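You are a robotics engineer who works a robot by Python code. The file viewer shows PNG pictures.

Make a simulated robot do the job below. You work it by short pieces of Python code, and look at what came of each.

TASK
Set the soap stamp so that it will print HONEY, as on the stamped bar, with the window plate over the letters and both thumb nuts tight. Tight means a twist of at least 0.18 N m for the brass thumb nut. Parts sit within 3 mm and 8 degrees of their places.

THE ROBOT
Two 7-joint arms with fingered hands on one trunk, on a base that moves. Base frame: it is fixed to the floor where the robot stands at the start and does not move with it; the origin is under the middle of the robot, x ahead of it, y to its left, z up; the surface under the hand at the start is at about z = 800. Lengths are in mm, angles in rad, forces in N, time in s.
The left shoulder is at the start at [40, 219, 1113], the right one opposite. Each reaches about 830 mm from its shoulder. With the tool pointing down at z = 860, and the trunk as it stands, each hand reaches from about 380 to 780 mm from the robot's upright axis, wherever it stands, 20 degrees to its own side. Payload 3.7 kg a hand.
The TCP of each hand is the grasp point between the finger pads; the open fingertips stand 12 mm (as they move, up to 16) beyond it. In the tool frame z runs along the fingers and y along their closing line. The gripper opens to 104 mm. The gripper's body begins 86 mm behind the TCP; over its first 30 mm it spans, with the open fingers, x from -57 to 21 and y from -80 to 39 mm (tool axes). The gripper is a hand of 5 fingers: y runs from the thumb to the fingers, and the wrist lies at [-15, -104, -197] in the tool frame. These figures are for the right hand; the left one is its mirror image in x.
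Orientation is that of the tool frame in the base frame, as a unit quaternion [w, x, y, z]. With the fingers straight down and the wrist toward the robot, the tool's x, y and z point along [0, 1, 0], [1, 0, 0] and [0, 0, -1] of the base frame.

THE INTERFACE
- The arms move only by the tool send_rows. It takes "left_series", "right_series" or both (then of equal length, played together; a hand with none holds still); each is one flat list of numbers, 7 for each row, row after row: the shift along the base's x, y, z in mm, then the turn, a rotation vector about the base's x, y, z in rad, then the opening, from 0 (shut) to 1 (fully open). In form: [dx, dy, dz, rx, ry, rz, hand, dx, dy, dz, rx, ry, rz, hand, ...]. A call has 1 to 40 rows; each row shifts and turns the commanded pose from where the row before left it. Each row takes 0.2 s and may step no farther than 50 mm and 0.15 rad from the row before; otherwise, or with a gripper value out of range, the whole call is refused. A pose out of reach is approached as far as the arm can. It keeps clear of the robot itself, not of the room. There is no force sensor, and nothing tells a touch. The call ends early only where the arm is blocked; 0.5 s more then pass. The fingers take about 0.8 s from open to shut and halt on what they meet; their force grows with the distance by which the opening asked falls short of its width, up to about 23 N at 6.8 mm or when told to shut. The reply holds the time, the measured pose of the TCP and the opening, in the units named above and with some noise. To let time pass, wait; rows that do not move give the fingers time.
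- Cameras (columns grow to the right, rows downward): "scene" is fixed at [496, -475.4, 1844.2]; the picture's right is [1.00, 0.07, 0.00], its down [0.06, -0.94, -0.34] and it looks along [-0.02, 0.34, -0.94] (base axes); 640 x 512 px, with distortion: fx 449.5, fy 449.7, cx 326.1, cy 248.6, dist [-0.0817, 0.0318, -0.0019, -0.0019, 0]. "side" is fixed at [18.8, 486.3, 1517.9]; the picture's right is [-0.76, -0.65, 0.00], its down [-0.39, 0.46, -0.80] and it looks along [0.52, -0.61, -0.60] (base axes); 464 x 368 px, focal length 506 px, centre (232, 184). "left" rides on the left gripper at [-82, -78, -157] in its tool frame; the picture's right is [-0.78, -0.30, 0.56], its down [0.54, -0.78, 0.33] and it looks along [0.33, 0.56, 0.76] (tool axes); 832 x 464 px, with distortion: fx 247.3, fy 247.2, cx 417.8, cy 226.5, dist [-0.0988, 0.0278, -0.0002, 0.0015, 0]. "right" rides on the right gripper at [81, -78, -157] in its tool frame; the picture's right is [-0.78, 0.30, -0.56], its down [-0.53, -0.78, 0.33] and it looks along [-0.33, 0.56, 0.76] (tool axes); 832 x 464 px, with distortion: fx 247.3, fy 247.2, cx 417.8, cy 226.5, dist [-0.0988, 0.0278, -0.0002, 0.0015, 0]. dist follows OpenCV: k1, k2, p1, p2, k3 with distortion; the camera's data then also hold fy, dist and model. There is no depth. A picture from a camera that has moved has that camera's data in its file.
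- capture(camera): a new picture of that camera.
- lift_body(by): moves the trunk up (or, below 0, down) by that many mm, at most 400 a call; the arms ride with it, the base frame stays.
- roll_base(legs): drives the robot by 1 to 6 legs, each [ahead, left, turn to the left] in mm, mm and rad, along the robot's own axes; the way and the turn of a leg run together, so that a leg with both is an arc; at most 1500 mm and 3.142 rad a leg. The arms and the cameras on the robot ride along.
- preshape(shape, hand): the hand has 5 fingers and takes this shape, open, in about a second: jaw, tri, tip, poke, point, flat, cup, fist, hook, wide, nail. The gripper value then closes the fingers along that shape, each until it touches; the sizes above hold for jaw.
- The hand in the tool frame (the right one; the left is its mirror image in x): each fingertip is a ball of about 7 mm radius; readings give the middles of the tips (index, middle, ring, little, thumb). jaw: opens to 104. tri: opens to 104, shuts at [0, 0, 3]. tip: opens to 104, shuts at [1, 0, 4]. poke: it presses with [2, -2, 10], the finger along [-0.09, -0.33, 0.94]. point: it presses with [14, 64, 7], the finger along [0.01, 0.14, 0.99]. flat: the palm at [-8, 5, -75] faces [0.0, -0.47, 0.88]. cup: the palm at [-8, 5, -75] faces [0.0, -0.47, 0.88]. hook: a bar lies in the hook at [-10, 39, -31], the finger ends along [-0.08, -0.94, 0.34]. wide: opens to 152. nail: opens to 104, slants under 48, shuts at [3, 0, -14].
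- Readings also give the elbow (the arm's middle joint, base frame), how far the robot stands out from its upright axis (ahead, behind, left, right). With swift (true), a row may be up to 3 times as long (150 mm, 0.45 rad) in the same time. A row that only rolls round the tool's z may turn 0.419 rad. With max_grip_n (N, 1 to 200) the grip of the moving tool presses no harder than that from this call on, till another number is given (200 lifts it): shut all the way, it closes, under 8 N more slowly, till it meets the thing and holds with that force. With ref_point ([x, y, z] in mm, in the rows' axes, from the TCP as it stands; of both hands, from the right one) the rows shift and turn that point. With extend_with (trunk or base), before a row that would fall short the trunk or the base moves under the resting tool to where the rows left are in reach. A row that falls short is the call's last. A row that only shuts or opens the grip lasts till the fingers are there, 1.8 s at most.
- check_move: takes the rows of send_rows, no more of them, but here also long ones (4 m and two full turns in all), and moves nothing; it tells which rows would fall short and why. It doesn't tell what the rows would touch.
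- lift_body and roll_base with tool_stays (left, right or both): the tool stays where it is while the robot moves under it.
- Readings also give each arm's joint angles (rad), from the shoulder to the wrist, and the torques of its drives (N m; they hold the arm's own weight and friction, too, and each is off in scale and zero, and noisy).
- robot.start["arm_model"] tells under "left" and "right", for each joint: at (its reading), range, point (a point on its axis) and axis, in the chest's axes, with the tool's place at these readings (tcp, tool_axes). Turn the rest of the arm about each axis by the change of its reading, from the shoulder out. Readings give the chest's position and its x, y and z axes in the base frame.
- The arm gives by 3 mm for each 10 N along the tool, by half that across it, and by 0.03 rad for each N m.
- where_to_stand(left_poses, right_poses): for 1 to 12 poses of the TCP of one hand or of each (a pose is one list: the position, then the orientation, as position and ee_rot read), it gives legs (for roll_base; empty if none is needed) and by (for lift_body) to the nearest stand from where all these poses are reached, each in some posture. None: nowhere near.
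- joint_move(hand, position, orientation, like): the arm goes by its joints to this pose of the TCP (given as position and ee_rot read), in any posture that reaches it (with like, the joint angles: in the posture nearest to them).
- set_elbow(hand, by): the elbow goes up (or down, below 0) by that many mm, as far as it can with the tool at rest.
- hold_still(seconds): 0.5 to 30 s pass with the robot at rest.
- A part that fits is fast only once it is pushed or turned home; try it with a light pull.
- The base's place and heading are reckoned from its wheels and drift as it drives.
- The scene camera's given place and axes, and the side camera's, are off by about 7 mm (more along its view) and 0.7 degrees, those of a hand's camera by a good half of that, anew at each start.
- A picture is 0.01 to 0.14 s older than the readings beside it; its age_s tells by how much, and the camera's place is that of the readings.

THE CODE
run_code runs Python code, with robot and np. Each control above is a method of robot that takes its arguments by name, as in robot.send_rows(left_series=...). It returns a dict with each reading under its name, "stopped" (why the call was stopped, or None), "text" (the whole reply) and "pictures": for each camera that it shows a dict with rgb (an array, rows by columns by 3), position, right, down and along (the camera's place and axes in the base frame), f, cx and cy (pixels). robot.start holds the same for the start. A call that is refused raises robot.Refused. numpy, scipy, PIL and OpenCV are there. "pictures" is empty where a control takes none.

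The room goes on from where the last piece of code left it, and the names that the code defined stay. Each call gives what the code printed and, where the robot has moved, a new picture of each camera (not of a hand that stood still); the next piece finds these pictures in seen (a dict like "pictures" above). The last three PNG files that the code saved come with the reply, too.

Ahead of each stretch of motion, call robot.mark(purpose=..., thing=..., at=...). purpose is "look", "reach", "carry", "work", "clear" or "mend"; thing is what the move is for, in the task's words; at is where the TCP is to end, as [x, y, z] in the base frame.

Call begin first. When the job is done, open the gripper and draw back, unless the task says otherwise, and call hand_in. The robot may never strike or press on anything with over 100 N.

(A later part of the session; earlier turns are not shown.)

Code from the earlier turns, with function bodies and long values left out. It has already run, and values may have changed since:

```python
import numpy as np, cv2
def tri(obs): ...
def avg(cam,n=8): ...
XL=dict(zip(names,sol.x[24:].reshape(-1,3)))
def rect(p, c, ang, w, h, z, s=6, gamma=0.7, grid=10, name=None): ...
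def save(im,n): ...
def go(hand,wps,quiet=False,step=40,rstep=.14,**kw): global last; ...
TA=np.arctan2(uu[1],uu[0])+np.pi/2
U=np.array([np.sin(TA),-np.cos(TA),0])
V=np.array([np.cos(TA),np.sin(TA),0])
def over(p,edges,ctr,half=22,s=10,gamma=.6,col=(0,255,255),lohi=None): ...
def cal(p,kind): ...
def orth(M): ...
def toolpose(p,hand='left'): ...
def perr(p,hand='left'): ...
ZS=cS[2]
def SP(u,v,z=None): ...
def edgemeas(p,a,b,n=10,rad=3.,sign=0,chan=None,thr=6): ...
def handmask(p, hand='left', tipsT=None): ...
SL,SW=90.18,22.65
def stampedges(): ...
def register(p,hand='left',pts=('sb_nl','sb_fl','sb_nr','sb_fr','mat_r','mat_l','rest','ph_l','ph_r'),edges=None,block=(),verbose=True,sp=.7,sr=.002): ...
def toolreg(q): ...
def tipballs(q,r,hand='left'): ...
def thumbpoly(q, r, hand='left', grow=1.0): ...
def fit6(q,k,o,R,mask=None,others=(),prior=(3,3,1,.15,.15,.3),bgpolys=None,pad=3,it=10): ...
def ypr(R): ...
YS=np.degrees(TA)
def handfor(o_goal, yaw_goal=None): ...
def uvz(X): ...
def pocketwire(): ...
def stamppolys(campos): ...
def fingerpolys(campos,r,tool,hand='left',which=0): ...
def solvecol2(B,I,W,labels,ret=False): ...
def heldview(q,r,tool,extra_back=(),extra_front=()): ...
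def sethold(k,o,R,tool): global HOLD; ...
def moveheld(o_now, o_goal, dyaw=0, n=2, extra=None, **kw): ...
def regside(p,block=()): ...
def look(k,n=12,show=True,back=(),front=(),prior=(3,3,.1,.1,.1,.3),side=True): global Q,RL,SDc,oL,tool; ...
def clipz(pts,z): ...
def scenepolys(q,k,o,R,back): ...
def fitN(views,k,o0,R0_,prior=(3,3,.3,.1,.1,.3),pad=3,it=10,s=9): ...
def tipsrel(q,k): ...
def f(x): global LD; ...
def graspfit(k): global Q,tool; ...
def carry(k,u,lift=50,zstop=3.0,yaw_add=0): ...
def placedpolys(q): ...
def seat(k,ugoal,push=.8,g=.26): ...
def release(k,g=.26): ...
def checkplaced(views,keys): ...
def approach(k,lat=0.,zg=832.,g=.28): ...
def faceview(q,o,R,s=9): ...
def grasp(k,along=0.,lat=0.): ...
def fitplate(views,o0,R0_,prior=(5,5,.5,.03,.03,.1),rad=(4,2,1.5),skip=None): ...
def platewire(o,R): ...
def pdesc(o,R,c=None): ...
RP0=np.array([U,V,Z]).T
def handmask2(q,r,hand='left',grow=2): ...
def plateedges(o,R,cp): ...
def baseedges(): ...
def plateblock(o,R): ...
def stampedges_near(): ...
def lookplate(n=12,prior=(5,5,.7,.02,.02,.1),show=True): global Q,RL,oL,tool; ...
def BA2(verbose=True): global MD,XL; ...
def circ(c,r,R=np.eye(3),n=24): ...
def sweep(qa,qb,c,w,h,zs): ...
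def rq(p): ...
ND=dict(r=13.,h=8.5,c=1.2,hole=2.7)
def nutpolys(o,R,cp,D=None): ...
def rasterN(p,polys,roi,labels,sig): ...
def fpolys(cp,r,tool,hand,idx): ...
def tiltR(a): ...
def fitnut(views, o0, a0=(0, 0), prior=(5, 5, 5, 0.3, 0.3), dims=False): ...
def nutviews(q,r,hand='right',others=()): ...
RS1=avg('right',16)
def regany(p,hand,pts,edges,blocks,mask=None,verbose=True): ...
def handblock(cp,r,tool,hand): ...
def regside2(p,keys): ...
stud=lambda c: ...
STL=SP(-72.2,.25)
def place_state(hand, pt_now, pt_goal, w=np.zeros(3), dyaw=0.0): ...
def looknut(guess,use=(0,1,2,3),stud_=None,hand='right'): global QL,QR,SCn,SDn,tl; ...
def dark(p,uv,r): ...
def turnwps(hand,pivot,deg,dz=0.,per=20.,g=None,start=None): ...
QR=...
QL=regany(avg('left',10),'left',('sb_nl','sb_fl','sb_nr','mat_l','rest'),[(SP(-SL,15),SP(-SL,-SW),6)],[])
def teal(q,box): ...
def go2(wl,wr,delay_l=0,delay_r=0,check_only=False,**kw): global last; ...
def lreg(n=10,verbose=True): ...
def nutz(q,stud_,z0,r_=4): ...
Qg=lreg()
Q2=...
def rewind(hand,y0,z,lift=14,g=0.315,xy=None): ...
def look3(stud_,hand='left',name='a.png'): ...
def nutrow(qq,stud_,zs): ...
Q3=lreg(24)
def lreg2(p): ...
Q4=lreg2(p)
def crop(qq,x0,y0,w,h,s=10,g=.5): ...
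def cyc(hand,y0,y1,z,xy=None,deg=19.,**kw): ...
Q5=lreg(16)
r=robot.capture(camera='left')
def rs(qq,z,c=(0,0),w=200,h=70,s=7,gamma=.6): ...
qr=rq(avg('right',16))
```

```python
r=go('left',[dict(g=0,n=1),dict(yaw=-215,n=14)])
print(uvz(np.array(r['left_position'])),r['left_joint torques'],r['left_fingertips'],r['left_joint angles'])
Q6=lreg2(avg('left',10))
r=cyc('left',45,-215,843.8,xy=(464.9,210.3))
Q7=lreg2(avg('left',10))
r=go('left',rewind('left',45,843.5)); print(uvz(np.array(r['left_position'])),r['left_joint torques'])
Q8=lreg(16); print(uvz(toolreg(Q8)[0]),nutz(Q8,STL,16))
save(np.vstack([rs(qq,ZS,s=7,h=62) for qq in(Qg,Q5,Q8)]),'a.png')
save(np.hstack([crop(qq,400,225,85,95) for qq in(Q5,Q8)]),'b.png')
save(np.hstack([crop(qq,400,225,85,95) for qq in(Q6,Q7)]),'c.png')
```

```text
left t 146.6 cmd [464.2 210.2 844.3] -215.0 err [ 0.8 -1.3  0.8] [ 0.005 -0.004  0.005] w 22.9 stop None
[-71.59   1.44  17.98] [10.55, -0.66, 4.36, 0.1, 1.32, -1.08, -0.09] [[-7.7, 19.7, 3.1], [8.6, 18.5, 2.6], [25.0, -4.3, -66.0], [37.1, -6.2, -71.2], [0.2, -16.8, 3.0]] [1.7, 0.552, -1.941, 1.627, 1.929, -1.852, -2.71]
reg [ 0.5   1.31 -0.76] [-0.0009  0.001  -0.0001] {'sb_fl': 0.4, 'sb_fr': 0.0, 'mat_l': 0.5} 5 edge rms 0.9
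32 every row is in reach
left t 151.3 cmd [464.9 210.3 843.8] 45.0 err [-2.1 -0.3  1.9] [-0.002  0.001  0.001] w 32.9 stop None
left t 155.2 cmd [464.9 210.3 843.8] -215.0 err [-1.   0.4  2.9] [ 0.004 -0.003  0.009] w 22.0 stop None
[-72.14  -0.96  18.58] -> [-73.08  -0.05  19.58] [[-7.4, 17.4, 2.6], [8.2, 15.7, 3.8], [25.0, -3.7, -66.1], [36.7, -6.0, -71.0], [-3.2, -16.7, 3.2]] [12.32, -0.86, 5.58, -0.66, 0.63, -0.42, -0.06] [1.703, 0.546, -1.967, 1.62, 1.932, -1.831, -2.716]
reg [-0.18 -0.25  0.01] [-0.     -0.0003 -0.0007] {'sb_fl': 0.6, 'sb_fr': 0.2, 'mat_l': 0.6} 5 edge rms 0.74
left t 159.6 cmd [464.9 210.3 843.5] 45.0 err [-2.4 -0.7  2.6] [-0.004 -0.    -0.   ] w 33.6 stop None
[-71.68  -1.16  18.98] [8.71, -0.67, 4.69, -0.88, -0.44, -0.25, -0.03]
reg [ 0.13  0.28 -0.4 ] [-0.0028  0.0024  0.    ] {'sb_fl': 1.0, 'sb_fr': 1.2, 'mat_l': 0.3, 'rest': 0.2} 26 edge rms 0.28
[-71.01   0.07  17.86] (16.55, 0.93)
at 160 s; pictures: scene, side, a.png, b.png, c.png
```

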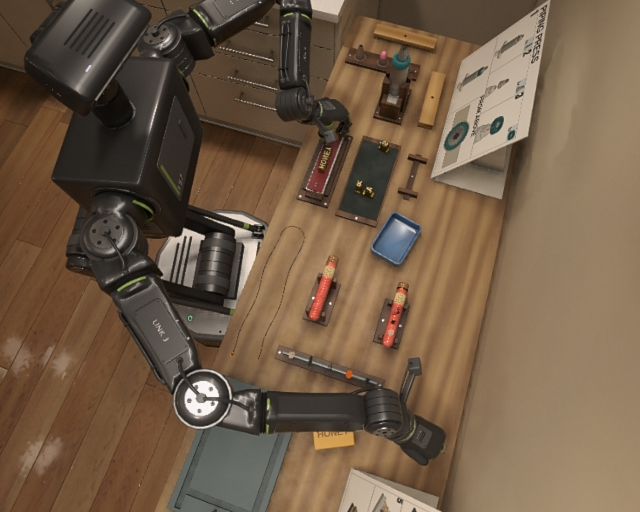

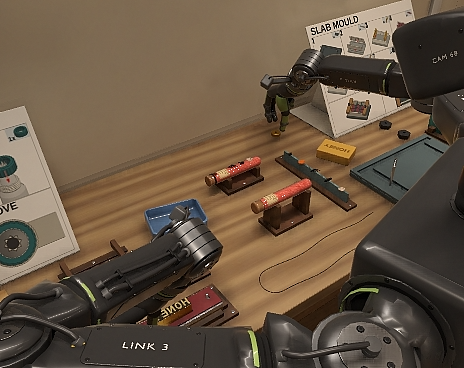

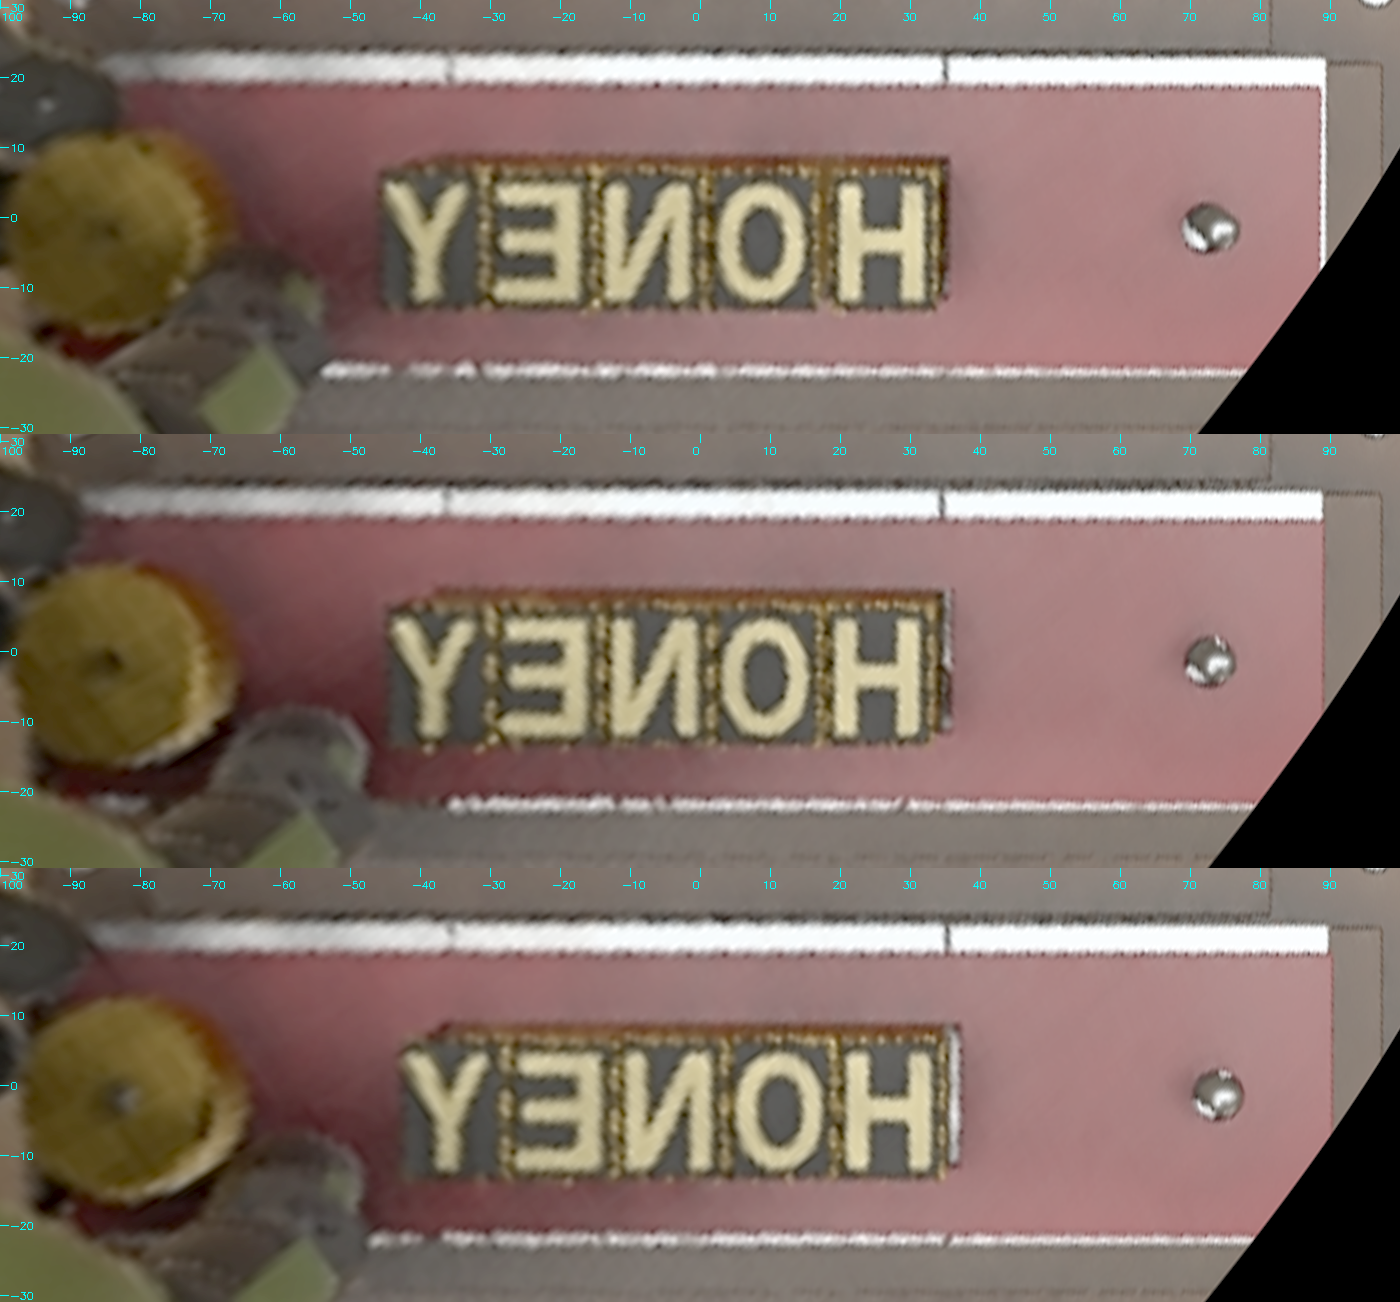

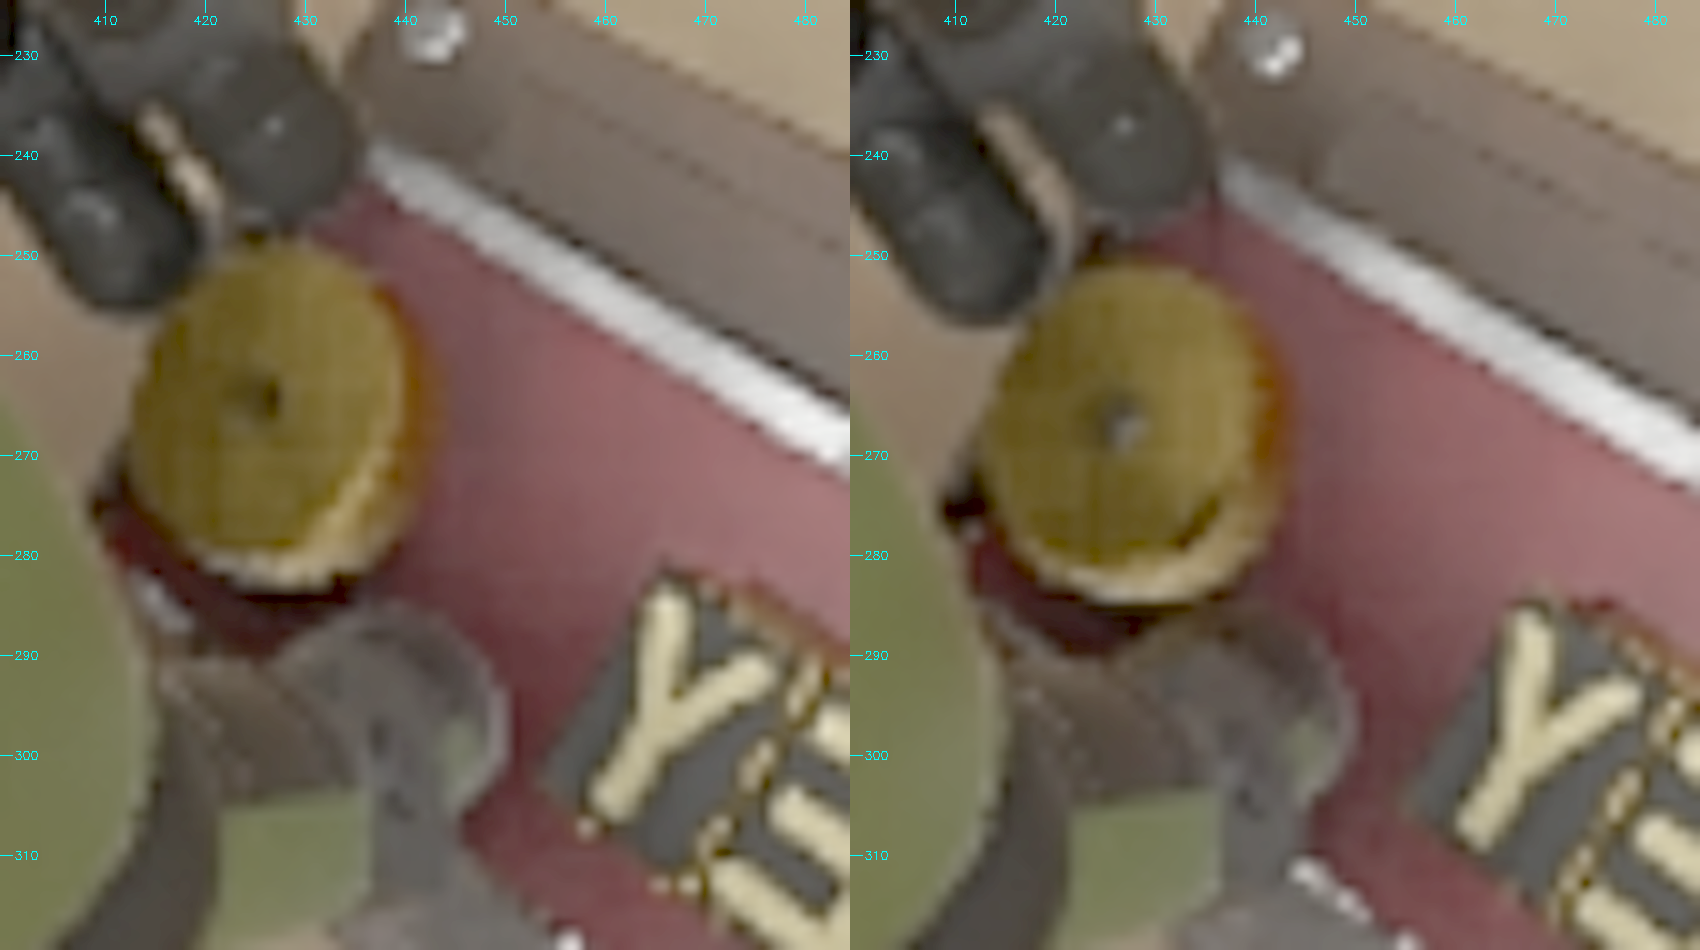

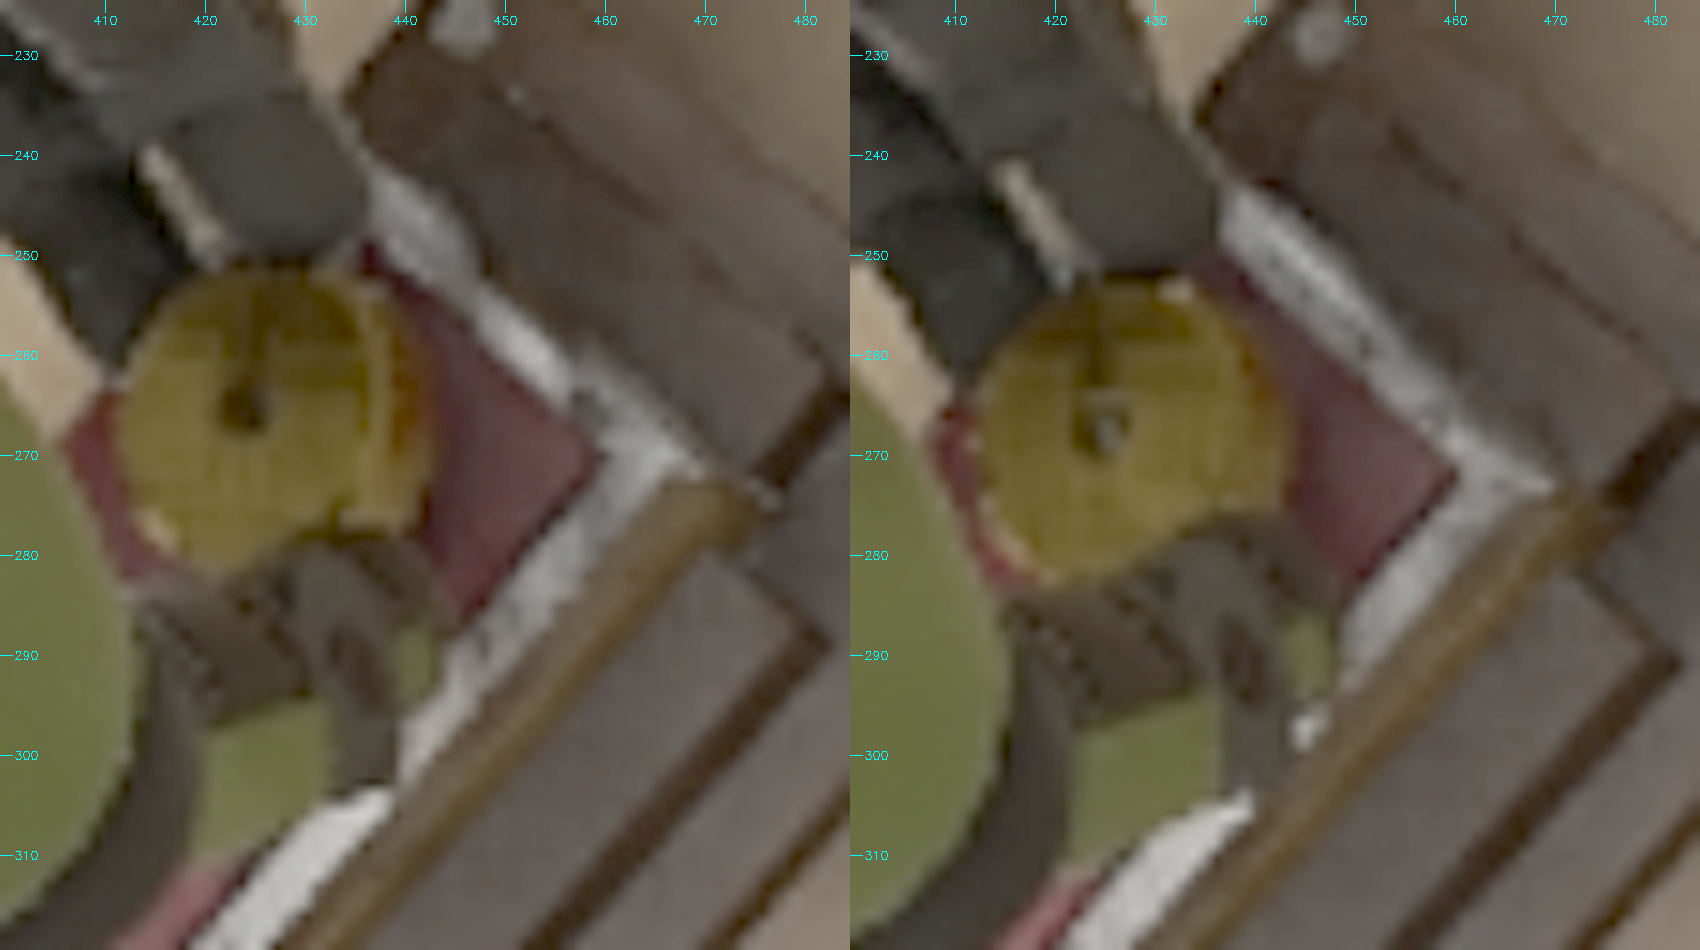

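```python
import types
G=globals()
for k,v in list(G.items()):
    if k.startswith('_') or callable(v) or isinstance(v,types.ModuleType): continue
    if isinstance(v,dict) and 'rgb' in v: print('CAM',k,np.round(v['position']).astype(int),v['rgb'].shape[1]); continue
    s=repr(v)
    if len(s)<160 and k[0].isupper(): print(k,s.replace('\n',' '))
print([k for k,v in G.items() if isinstance(v,types.FunctionType)])
```

```text
CAM sc [ 496 -474 1838] 640
CAM sd [  17  489 1521] 464
X array([464.00947878, 210.74298486, 844.41966465])
TA np.float64(-0.23742201690887654)
R0 array([[ 0.,  1.,  0.],        [ 1.,  0.,  0.],        [ 0.,  0., -1.]])
LM ['sb_nl', 'sb_fl', 'sb_nr', 'sb_fr', 'mat_r', 'mat_l', 'rest', 'ph_l', 'ph_r']
CAM L2 [ 547  112 1280] 832
U array([-0.23519775, -0.97194754,  0.        ])
V array([ 0.97194754, -0.23519775,  0.        ])
Z array([0., 0., 1.])
CAM V1 [ 489  170 1084] 832
CAM LV1 [ 488  172 1083] 832
CAM SD1 [  19  486 1518] 464
CAM SC1 [ 496 -475 1844] 640
CAM V2 [ 632  183 1024] 832
CAM SD2 [  19  486 1518] 464
CAM SC2 [ 496 -475 1844] 640
CAMT {'left': (array([ -82.,  -78., -157.]), None), 'right': (array([  81.,  -78., -157.]), None)}
Rt array([[-0.81974329,  0.57269009,  0.00685477],        [ 0.57270827,  0.81975878,  0.00087968],        [-0.00511547,  0.00464689, -0.99997612]])
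ZM np.float64(807.348282278715)
SS 8
CAM RV2 [ 476 -176 1283] 832
CAM RV2c [ 476 -175 1280] 832
Ry array([[-0.97397597,  0.22665131,  0.        ],        [-0.22665131, -0.97397597, -0.        ],        [-0.        ,  0.        ,  1.        ]])
CO {'left': array([ -81.5,  -78. , -157. ]), 'right': array([  81.5,  -78. , -157. ])}
CAM V3 [ 628  191 1005] 832
ZS np.float64(827.1169035331459)
SL 90.18
SW 22.65
CAM q [ 562  264 1007] 832
CAM Q3 [ 463   96 1007] 832
CAM V4 [628 192 992] 832
CAM V5 [628 192 992] 832
CAM Q4 [ 562  264 1006] 832
CAM Q5 [ 462   97 1006] 832
CAM V4b [628 192 992] 832
CAM RV [ 476 -176 1283] 832
R array([[-0.24252446,  0.97014512,  0.00057872],        [-0.97014529, -0.24252447, -0.0000489 ],        [ 0.00009291, -0.0005733 ,  0.99999983]])
Hh 1008
YS np.float64(-13.603279532362293)
CAM V6 [ 382  252 1019] 832
CAM SD6 [  19  486 1518] 464
CAM Q6 [ 575  227 1007] 832
PL 35.4
PW 13.5
CAM SDc [  18  490 1521] 464
PD 6.7
R1 array([[ 0.96573601,  0.25409024,  0.05284047],        [-0.2537084 ,  0.96718051, -0.01392487],        [-0.05464444,  0.00004167,  0.99850588]])
CAM V7 [ 393  260 1015] 832
CAM SD7 [  19  486 1518] 464
CAM Q7 [ 575  229 1007] 832
CAM Q [ 479   98 1036] 832
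RL array([[-0.23269587,  0.97253968, -0.00438209],        [-0.97254953, -0.2326944 ,  0.00085019],        [-0.00019285,  0.00445964,  0.99999004]])
CAM Q8 [ 461   97 1006] 832
CAM V9 [ 404  264 1043] 832
CAM Q9 [ 408  265 1047] 832
CAM SD9 [  18  490 1521] 464
CAM V10 [ 636  108 1007] 832
CAM Q10 [ 638  104 1011] 832
CAM SD10 [  18  490 1521] 464
CAM SC10 [ 497 -474 1840] 640
CAM RV10 [ 476 -175 1280] 832
LETY (array([571.46604217,  93.31578625,   0.        ]), np.float64(-76.9016627837997))
RY array([[ 0.97194754,  0.23519775,  0.        ],        [-0.23519775,  0.97194754, -0.        ],        [-0.        ,  0.        ,  1.        ]])
CAM Qs [ 354  100 1005] 832
CAM Qr [ 349   57 1040] 832
CAM Qa [ 676  181 1011] 832
CAM Qnad [ 442  139 1011] 832
PA np.float64(-0.23776637308119808)
CAM Qp [580  72 981] 832
PT 4.0
RP0 array([[-0.23519775,  0.97194754,  0.        ],        [-0.97194754, -0.23519775,  0.        ],        [ 0.        ,  0.        ,  1.        ]])
Xl array([30.22222222, 10.        , -4.        ])
CAM Qk [ 365  425 1115] 832
CAM SDk [  17  489 1521] 464
RPl array([[-0.25114379,  0.96739811,  0.0326757 ],        [-0.96712344, -0.25218097,  0.03281796],        [ 0.03998822, -0.02335941,  0.99892706]])
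CAM SCk [ 497 -474 1840] 640
CAM b [ 462   97 1006] 832
CAM RVk [ 476 -175 1284] 832
STL array([463.98867014, 209.77575737, 827.11690353])
STR array([430.02611556,  69.42653263, 827.11690353])
CAM RN1 [ 608 -341  994] 832
CAM SDn [  17  489 1521] 464
CAM qk [ 476 -173 1282] 832
CAM RN2 [ 606 -341  970] 832
CAM RN3 [ 606 -341  990] 832
ND {'r': np.float64(13.150573797282297), 'h': np.float64(7.723323807795529), 'c': np.float64(1.139136768991952), 'hole': np.float64(2.2761349871088057)}
CAM q1 [ 608 -339  991] 832
CAM a [ 562  264 1006] 832
CAM q3 [ 606 -339  987] 832
HR {'o': array([0.7, 0.9, 4.2])}
CAM RS1 [ 351  209 1016] 832
CAM Lk [ 362  421 1110] 832
CAM QR [ 384  289 1038] 832
CAM QL [ 365  424 1116] 832
CAM SCn [ 496 -474 1838] 640
A_ array([462.85987332, 208.29984487, 853.11690353])
B_ array([460.35944514, 208.59625497, 856.71690353])
X2 array([459.85861864, 208.84412464, 857.83566241])
CAM qa [ 350  210 1013] 832
CAM Qg [ 462   98 1007] 832
CAM Q2 [ 562  265 1008] 832
CAM qq [ 562  265 1008] 832
CAM qr [ 656 -385  994] 832
['crop', 'least_squares', 'camR', 'camK', 'camD', 'proj', 'ray', 'onz', 'tri', 'avg', 'gcrop', 'blob', 'c2p', 'lf', 'rt', 'sc2', 'rt2', 'sd2', 'lf2', 'adj', 'res', 'rect', 'save', 'enh', 'Rz', 'Ryaw', 'q2R', 'R2q', 'fk', 'yawrange', 'find', 'pnp', 'Rof', 'plan', 'torows', 'flat', 'chk', 'report', 'go', 'mount', 'va', 'vb', 'vc', 'v1', 'a2', 'addview', 'BA', 'wire', 'over', 'showlet', 'gaussian_filter', 'minimize', 'boxfaces', 'letterpolys', 'raster', 'solvecol', 'gn', 'prep', 'LO', 'otherpolys', 'f', 'fitlet', 'showfit', 'cal', 'tips', 'orth', 'toolpose', 'perr', 'map_coordinates', 'SP', 'edgemeas', 'handmask', 'stampedges', 'register', 'toolreg', 'tipballs', 'thumbpoly', 'fit6', 'ypr', 'handfor', 'uvz', 'pocketwire', 'stamppolys', 'fingerpolys',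 'solvecol2', 'fitN', 'heldview', 'sethold', 'moveheld', 'regside', 'look', 'clipz', 'scenepolys', 'tipsrel', 'graspfit', 'carry', 'placedpolys', 'seat', 'release', 'checkplaced', 'approach', 'faceview', 'grasp', 'plateedges', 'handmask2', 'fitplate', 'platewire', 'pdesc', 'plateblock', 'baseedges', 'lookplate', 'stampedges_near', 'BA2', 'circ', 'sweep', 'rq', 'nutpolys', 'rasterN', 'fpolys', 'tiltR', 'fitnut', 'nutviews', 'regany', 'handblock', 'regside2', 'stud', 'dark', 'place_state', 'looknut', 'turnwps', 'teal', 'go2', 'lreg', 'nutz', 'rewind', 'look3', 'nutrow', 'lreg2', 'cyc', 'rs']
at 160 s; pictures: none, as the robot has not moved
```

```python
print({k:v for k,v in G.items() if k in('LD','PLD','DIM','dims','PDm')})
sd=cal(avg('side',8),'side')
ims=[]
for qq,ctr,h,s in((QL,SP(-45,0,ZS+5),(50,35),8),(sd,SP(55,0,ZS+5),(50,35),8)):
    ims.append(over(qq,[],ctr,half=h,s=s,gamma=.6))
a=np.hstack(ims)
b=np.hstack([over(qq,[],ctr,half=h,s=s,gamma=.6) for qq,ctr,h,s in((QR,SP(-45,0,ZS+5),(50,35),8),(RS1,SP(-55,0,ZS+5),(50,35),8))])
save(np.vstack([a,b]),'a.png')
```

```text
{'LD': {'w': np.float64(13.590515527349222), 'l': np.float64(17.834224220017553), 'L': np.float64(25.935908541944396), 'hf': np.float64(7.270489862287034), 'hb': np.float64(28.60655470963584), 'gw': np.float64(4.033913043785177), 'gh': np.float64(6.310072271420373), 'gt': np.float64(2.520289866582997), 'gz': np.float64(2.583102224405334)}}
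at 160 s; pictures: a.png
```

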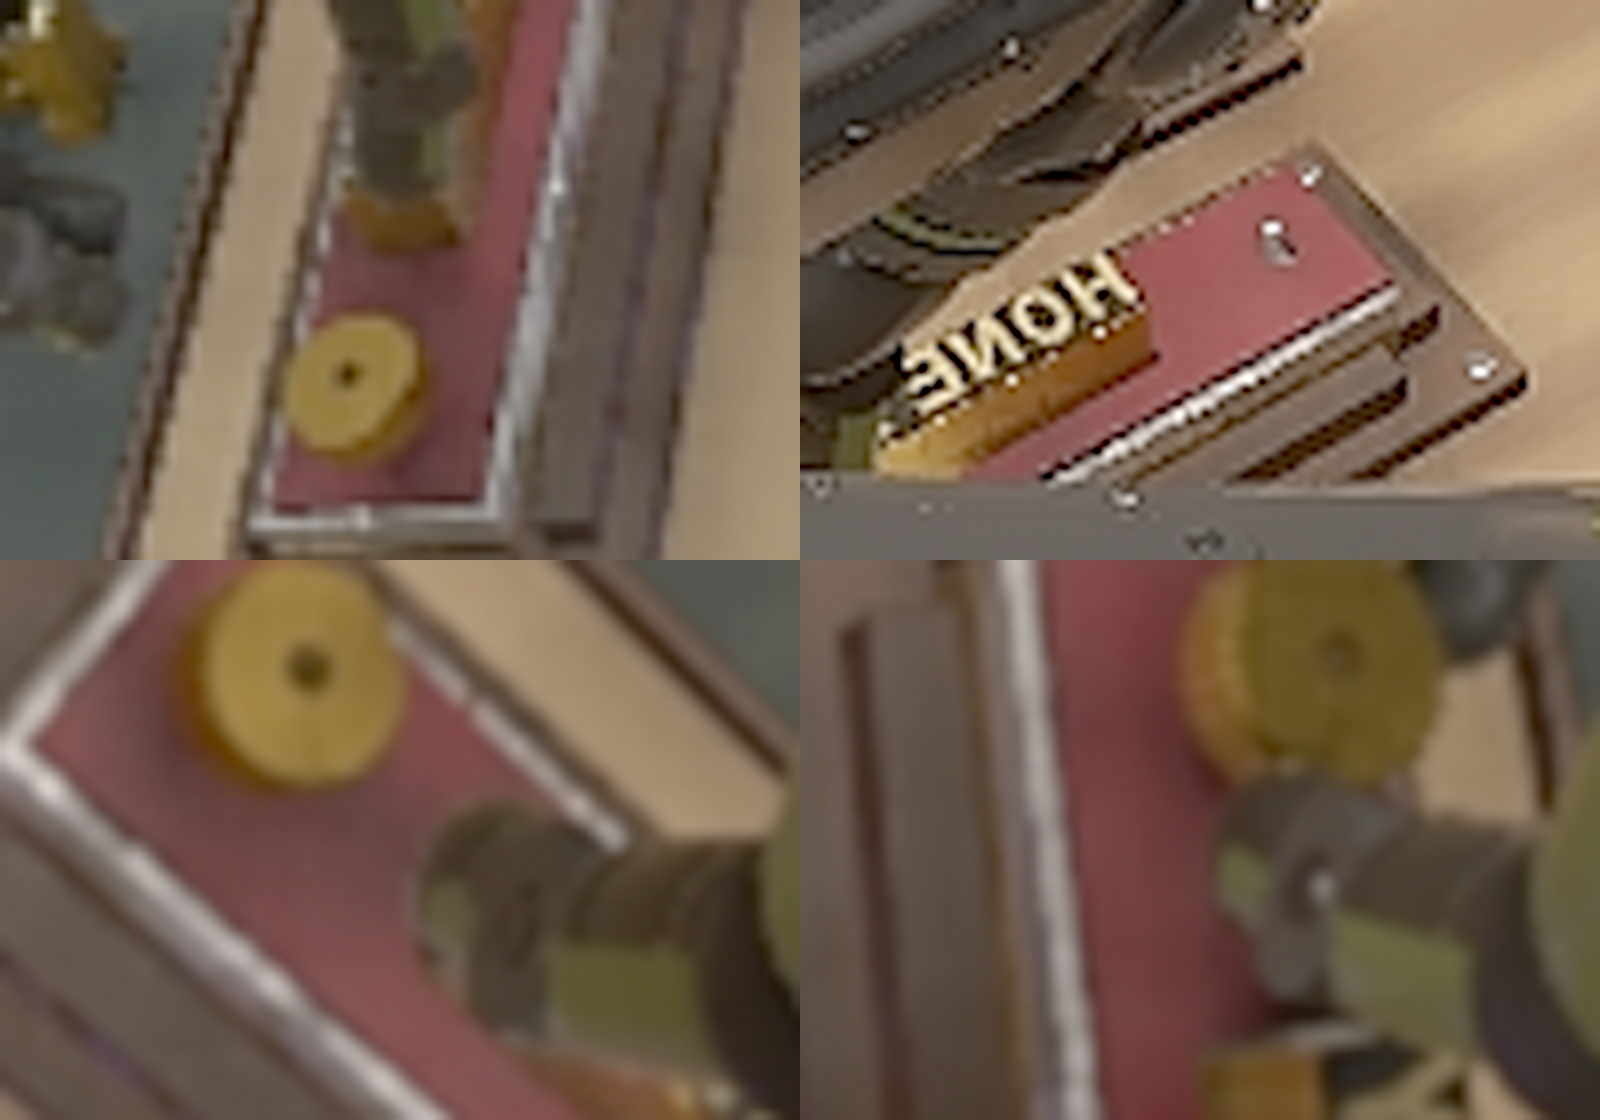

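```python
rows=[]
for zt in(4.6,8.):
    o=SP(0,0.25,ZS+zt); W=platewire(o,RP0)+[np.array([SP(-SL,-SW),SP(SL,-SW)]),np.array([SP(-SL,SW),SP(SL,SW)]),np.array([SP(-SL,-SW),SP(-SL,SW)]),np.array([SP(SL,-SW),SP(SL,SW)])]
    rows.append(np.hstack([over(qq,W,ctr,half=h,s=s,gamma=.6) for qq,ctr,h,s in((QL,SP(-55,0,ZS+5),(30,35),9),(sd,SP(55,0,ZS+5),(30,35),9),(Q7,SP(-72,0,ZS+5),(45,45),7))]))
save(np.vstack(rows),'a.png')
print(RP0,U,V)
```

```text
[[-0.23519775  0.97194754  0.        ]
 [-0.97194754 -0.23519775  0.        ]
 [ 0.          0.          1.        ]] [-0.23519775 -0.97194754  0.        ] [ 0.97194754 -0.23519775  0.        ]
at 160 s; pictures: a.png
```

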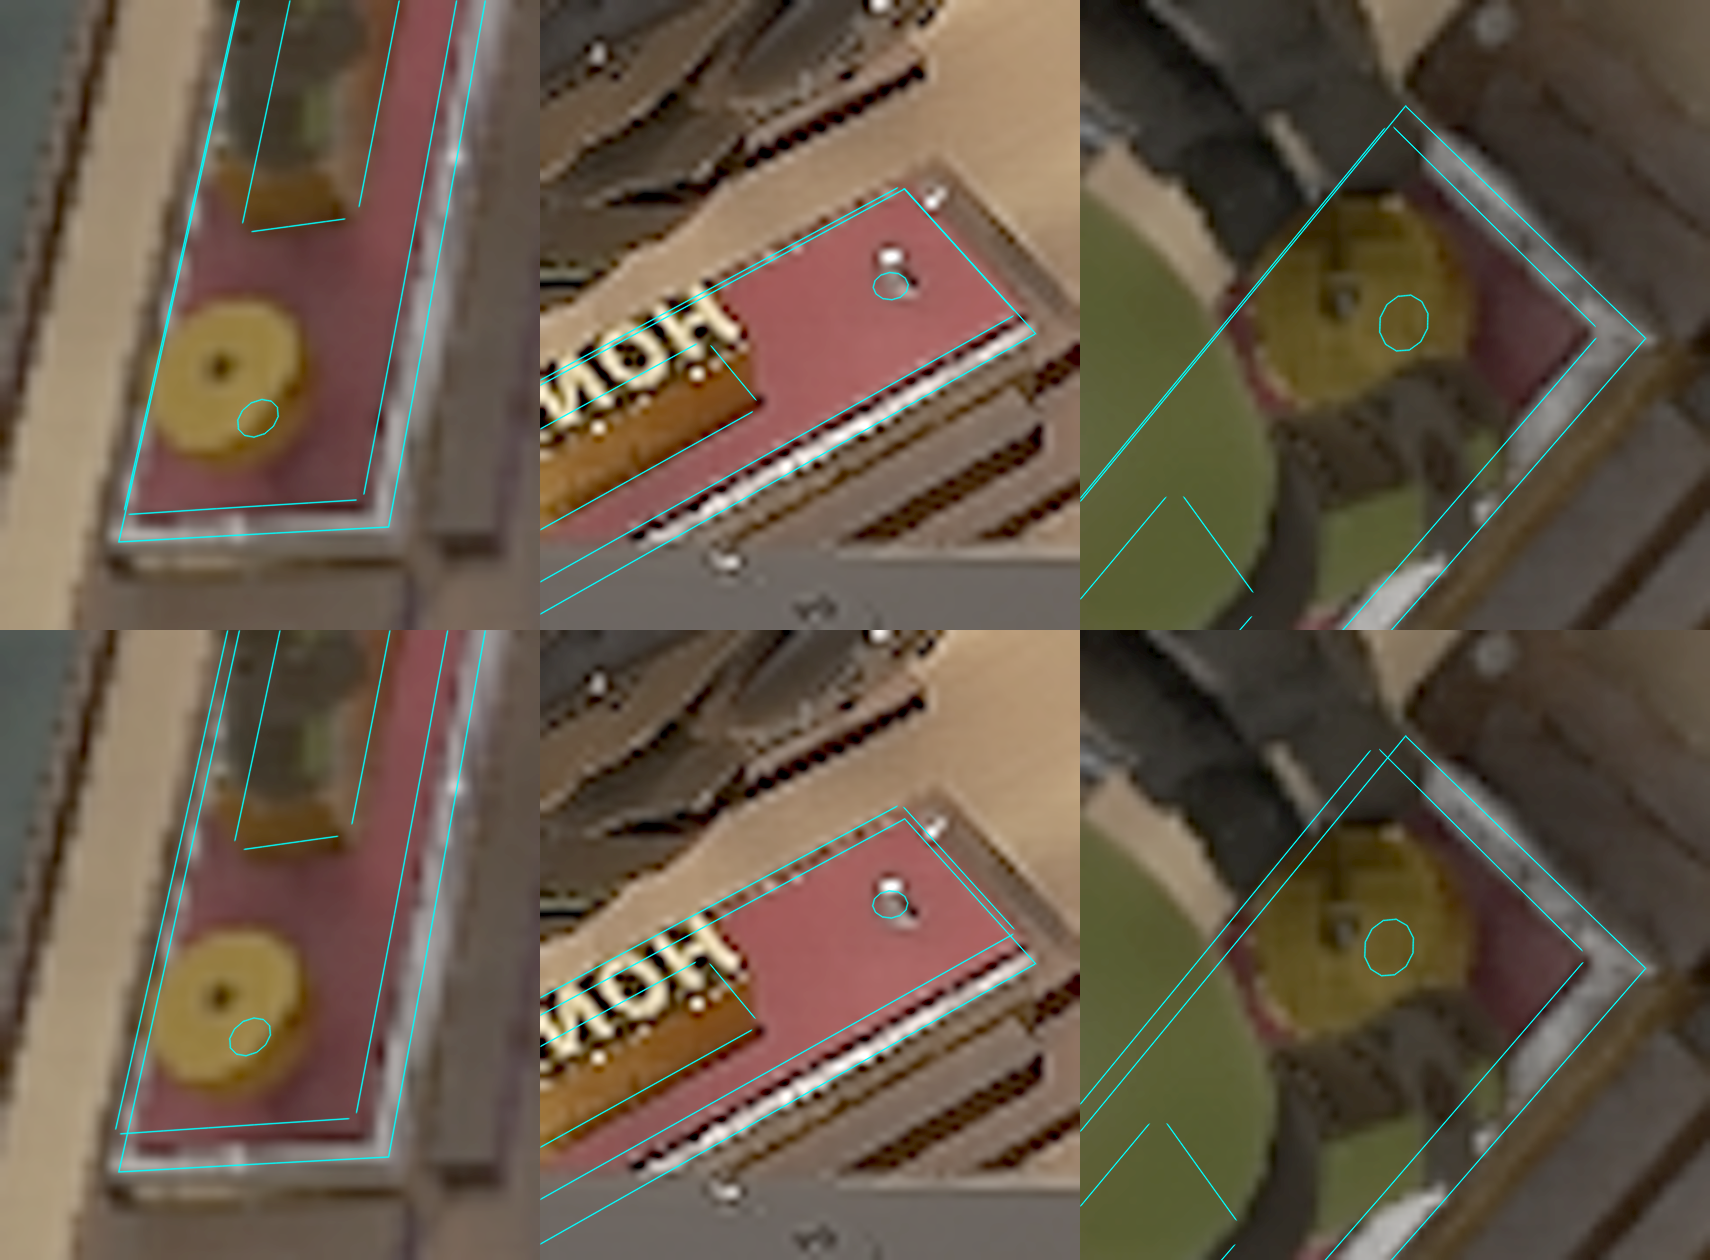

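```python
r=go('left',[dict(d=[0,0,1.7],n=1),dict(g=0,n=1),dict(yaw=-215,n=14)])
print(uvz(np.array(r['left_position'])),r['left_joint torques'],r['left_fingertips'])
Q6=lreg2(avg('left',10))
r=cyc('left',45,-215,845.2)
Q7=lreg2(avg('left',10))
r=go('left',rewind('left',45,845.2)); print(uvz(np.array(r['left_position'])),r['left_joint torques'])
Q9=lreg(16); print(uvz(toolreg(Q9)[0]),nutz(Q9,STL,15))
save(np.vstack([rs(qq,ZS,s=7,h=62) for qq in(Q5,Q8,Q9)]),'a.png')
save(np.hstack([crop(qq,400,225,85,95) for qq in(Q8,Q9)]),'b.png')
save(np.hstack([crop(qq,400,225,85,95) for qq in(Q6,Q7)]),'c.png')
```

```text
left t 163.8 cmd [464.9 210.3 845.2] -215.0 err [-0.8 -1.5  0.4] [ 0.003 -0.005  0.005] w 16.8 stop None
[-71.28   0.59  18.48] [11.83, -0.21, 4.42, -1.33, 0.3, -0.7, 0.01] [[-9.4, 16.1, 3.3], [8.6, 14.9, 4.0], [24.6, -3.8, -65.8], [37.5, -6.1, -71.1], [-0.1, -16.9, 3.2]]
reg [-0.    0.19 -0.61] [ 0.0013  0.0006 -0.0006] {'sb_nl': 2.6, 'sb_fl': 0.1, 'sb_fr': 0.4, 'mat_l': 1.0} 5 edge rms 0.38
32 every row is in reach
left t 168.5 cmd [464.9 210.3 845.2] 45.0 err [-2.  -0.9  0.6] [-0.003 -0.001  0.001] w 32.3 stop None
left t 172.6 cmd [464.9 210.3 845.2] -215.0 err [-1.2 -1.  -0.1] [-0.001 -0.003 -0.001] w 19.8 stop None
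[-71.58  -0.72  18.68] -> [-71.67   0.08  17.98] [[-8.3, 15.0, 4.0], [8.2, 14.6, 4.5], [24.6, -4.1, -64.8], [37.3, -4.6, -71.0], [-1.5, -16.8, 3.5]] [12.52, -0.35, 5.17, -1.03, 0.18, -0.83, 0.04] [1.698, 0.548, -1.955, 1.625, 1.927, -1.834, -2.721]
reg [-0.24  0.29  0.03] [-0.0006 -0.0005 -0.0019] {'sb_fl': 0.4, 'sb_fr': 0.1, 'mat_l': 1.1} 6 edge rms 0.83
left t 177.1 cmd [464.9 210.3 845.2] 45.0 err [-2.4  0.3  0.6] [-0.005  0.004 -0.   ] w 33.2 stop None
[-72.65  -1.39  18.68] [10.13, -0.57, 4.97, -0.67, -0.38, -0.4, -0.07]
reg [ 0.76  0.56 -0.59] [-0.0016  0.0022 -0.0005] {'sb_fl': 0.7, 'sb_fr': 1.1, 'mat_l': 0.5, 'rest': 0.2} 26 edge rms 0.3
[-71.62  -0.19  18.2 ] (16.35, 0.76)
at 177 s; pictures: scene, side, a.png, b.png, c.png
```

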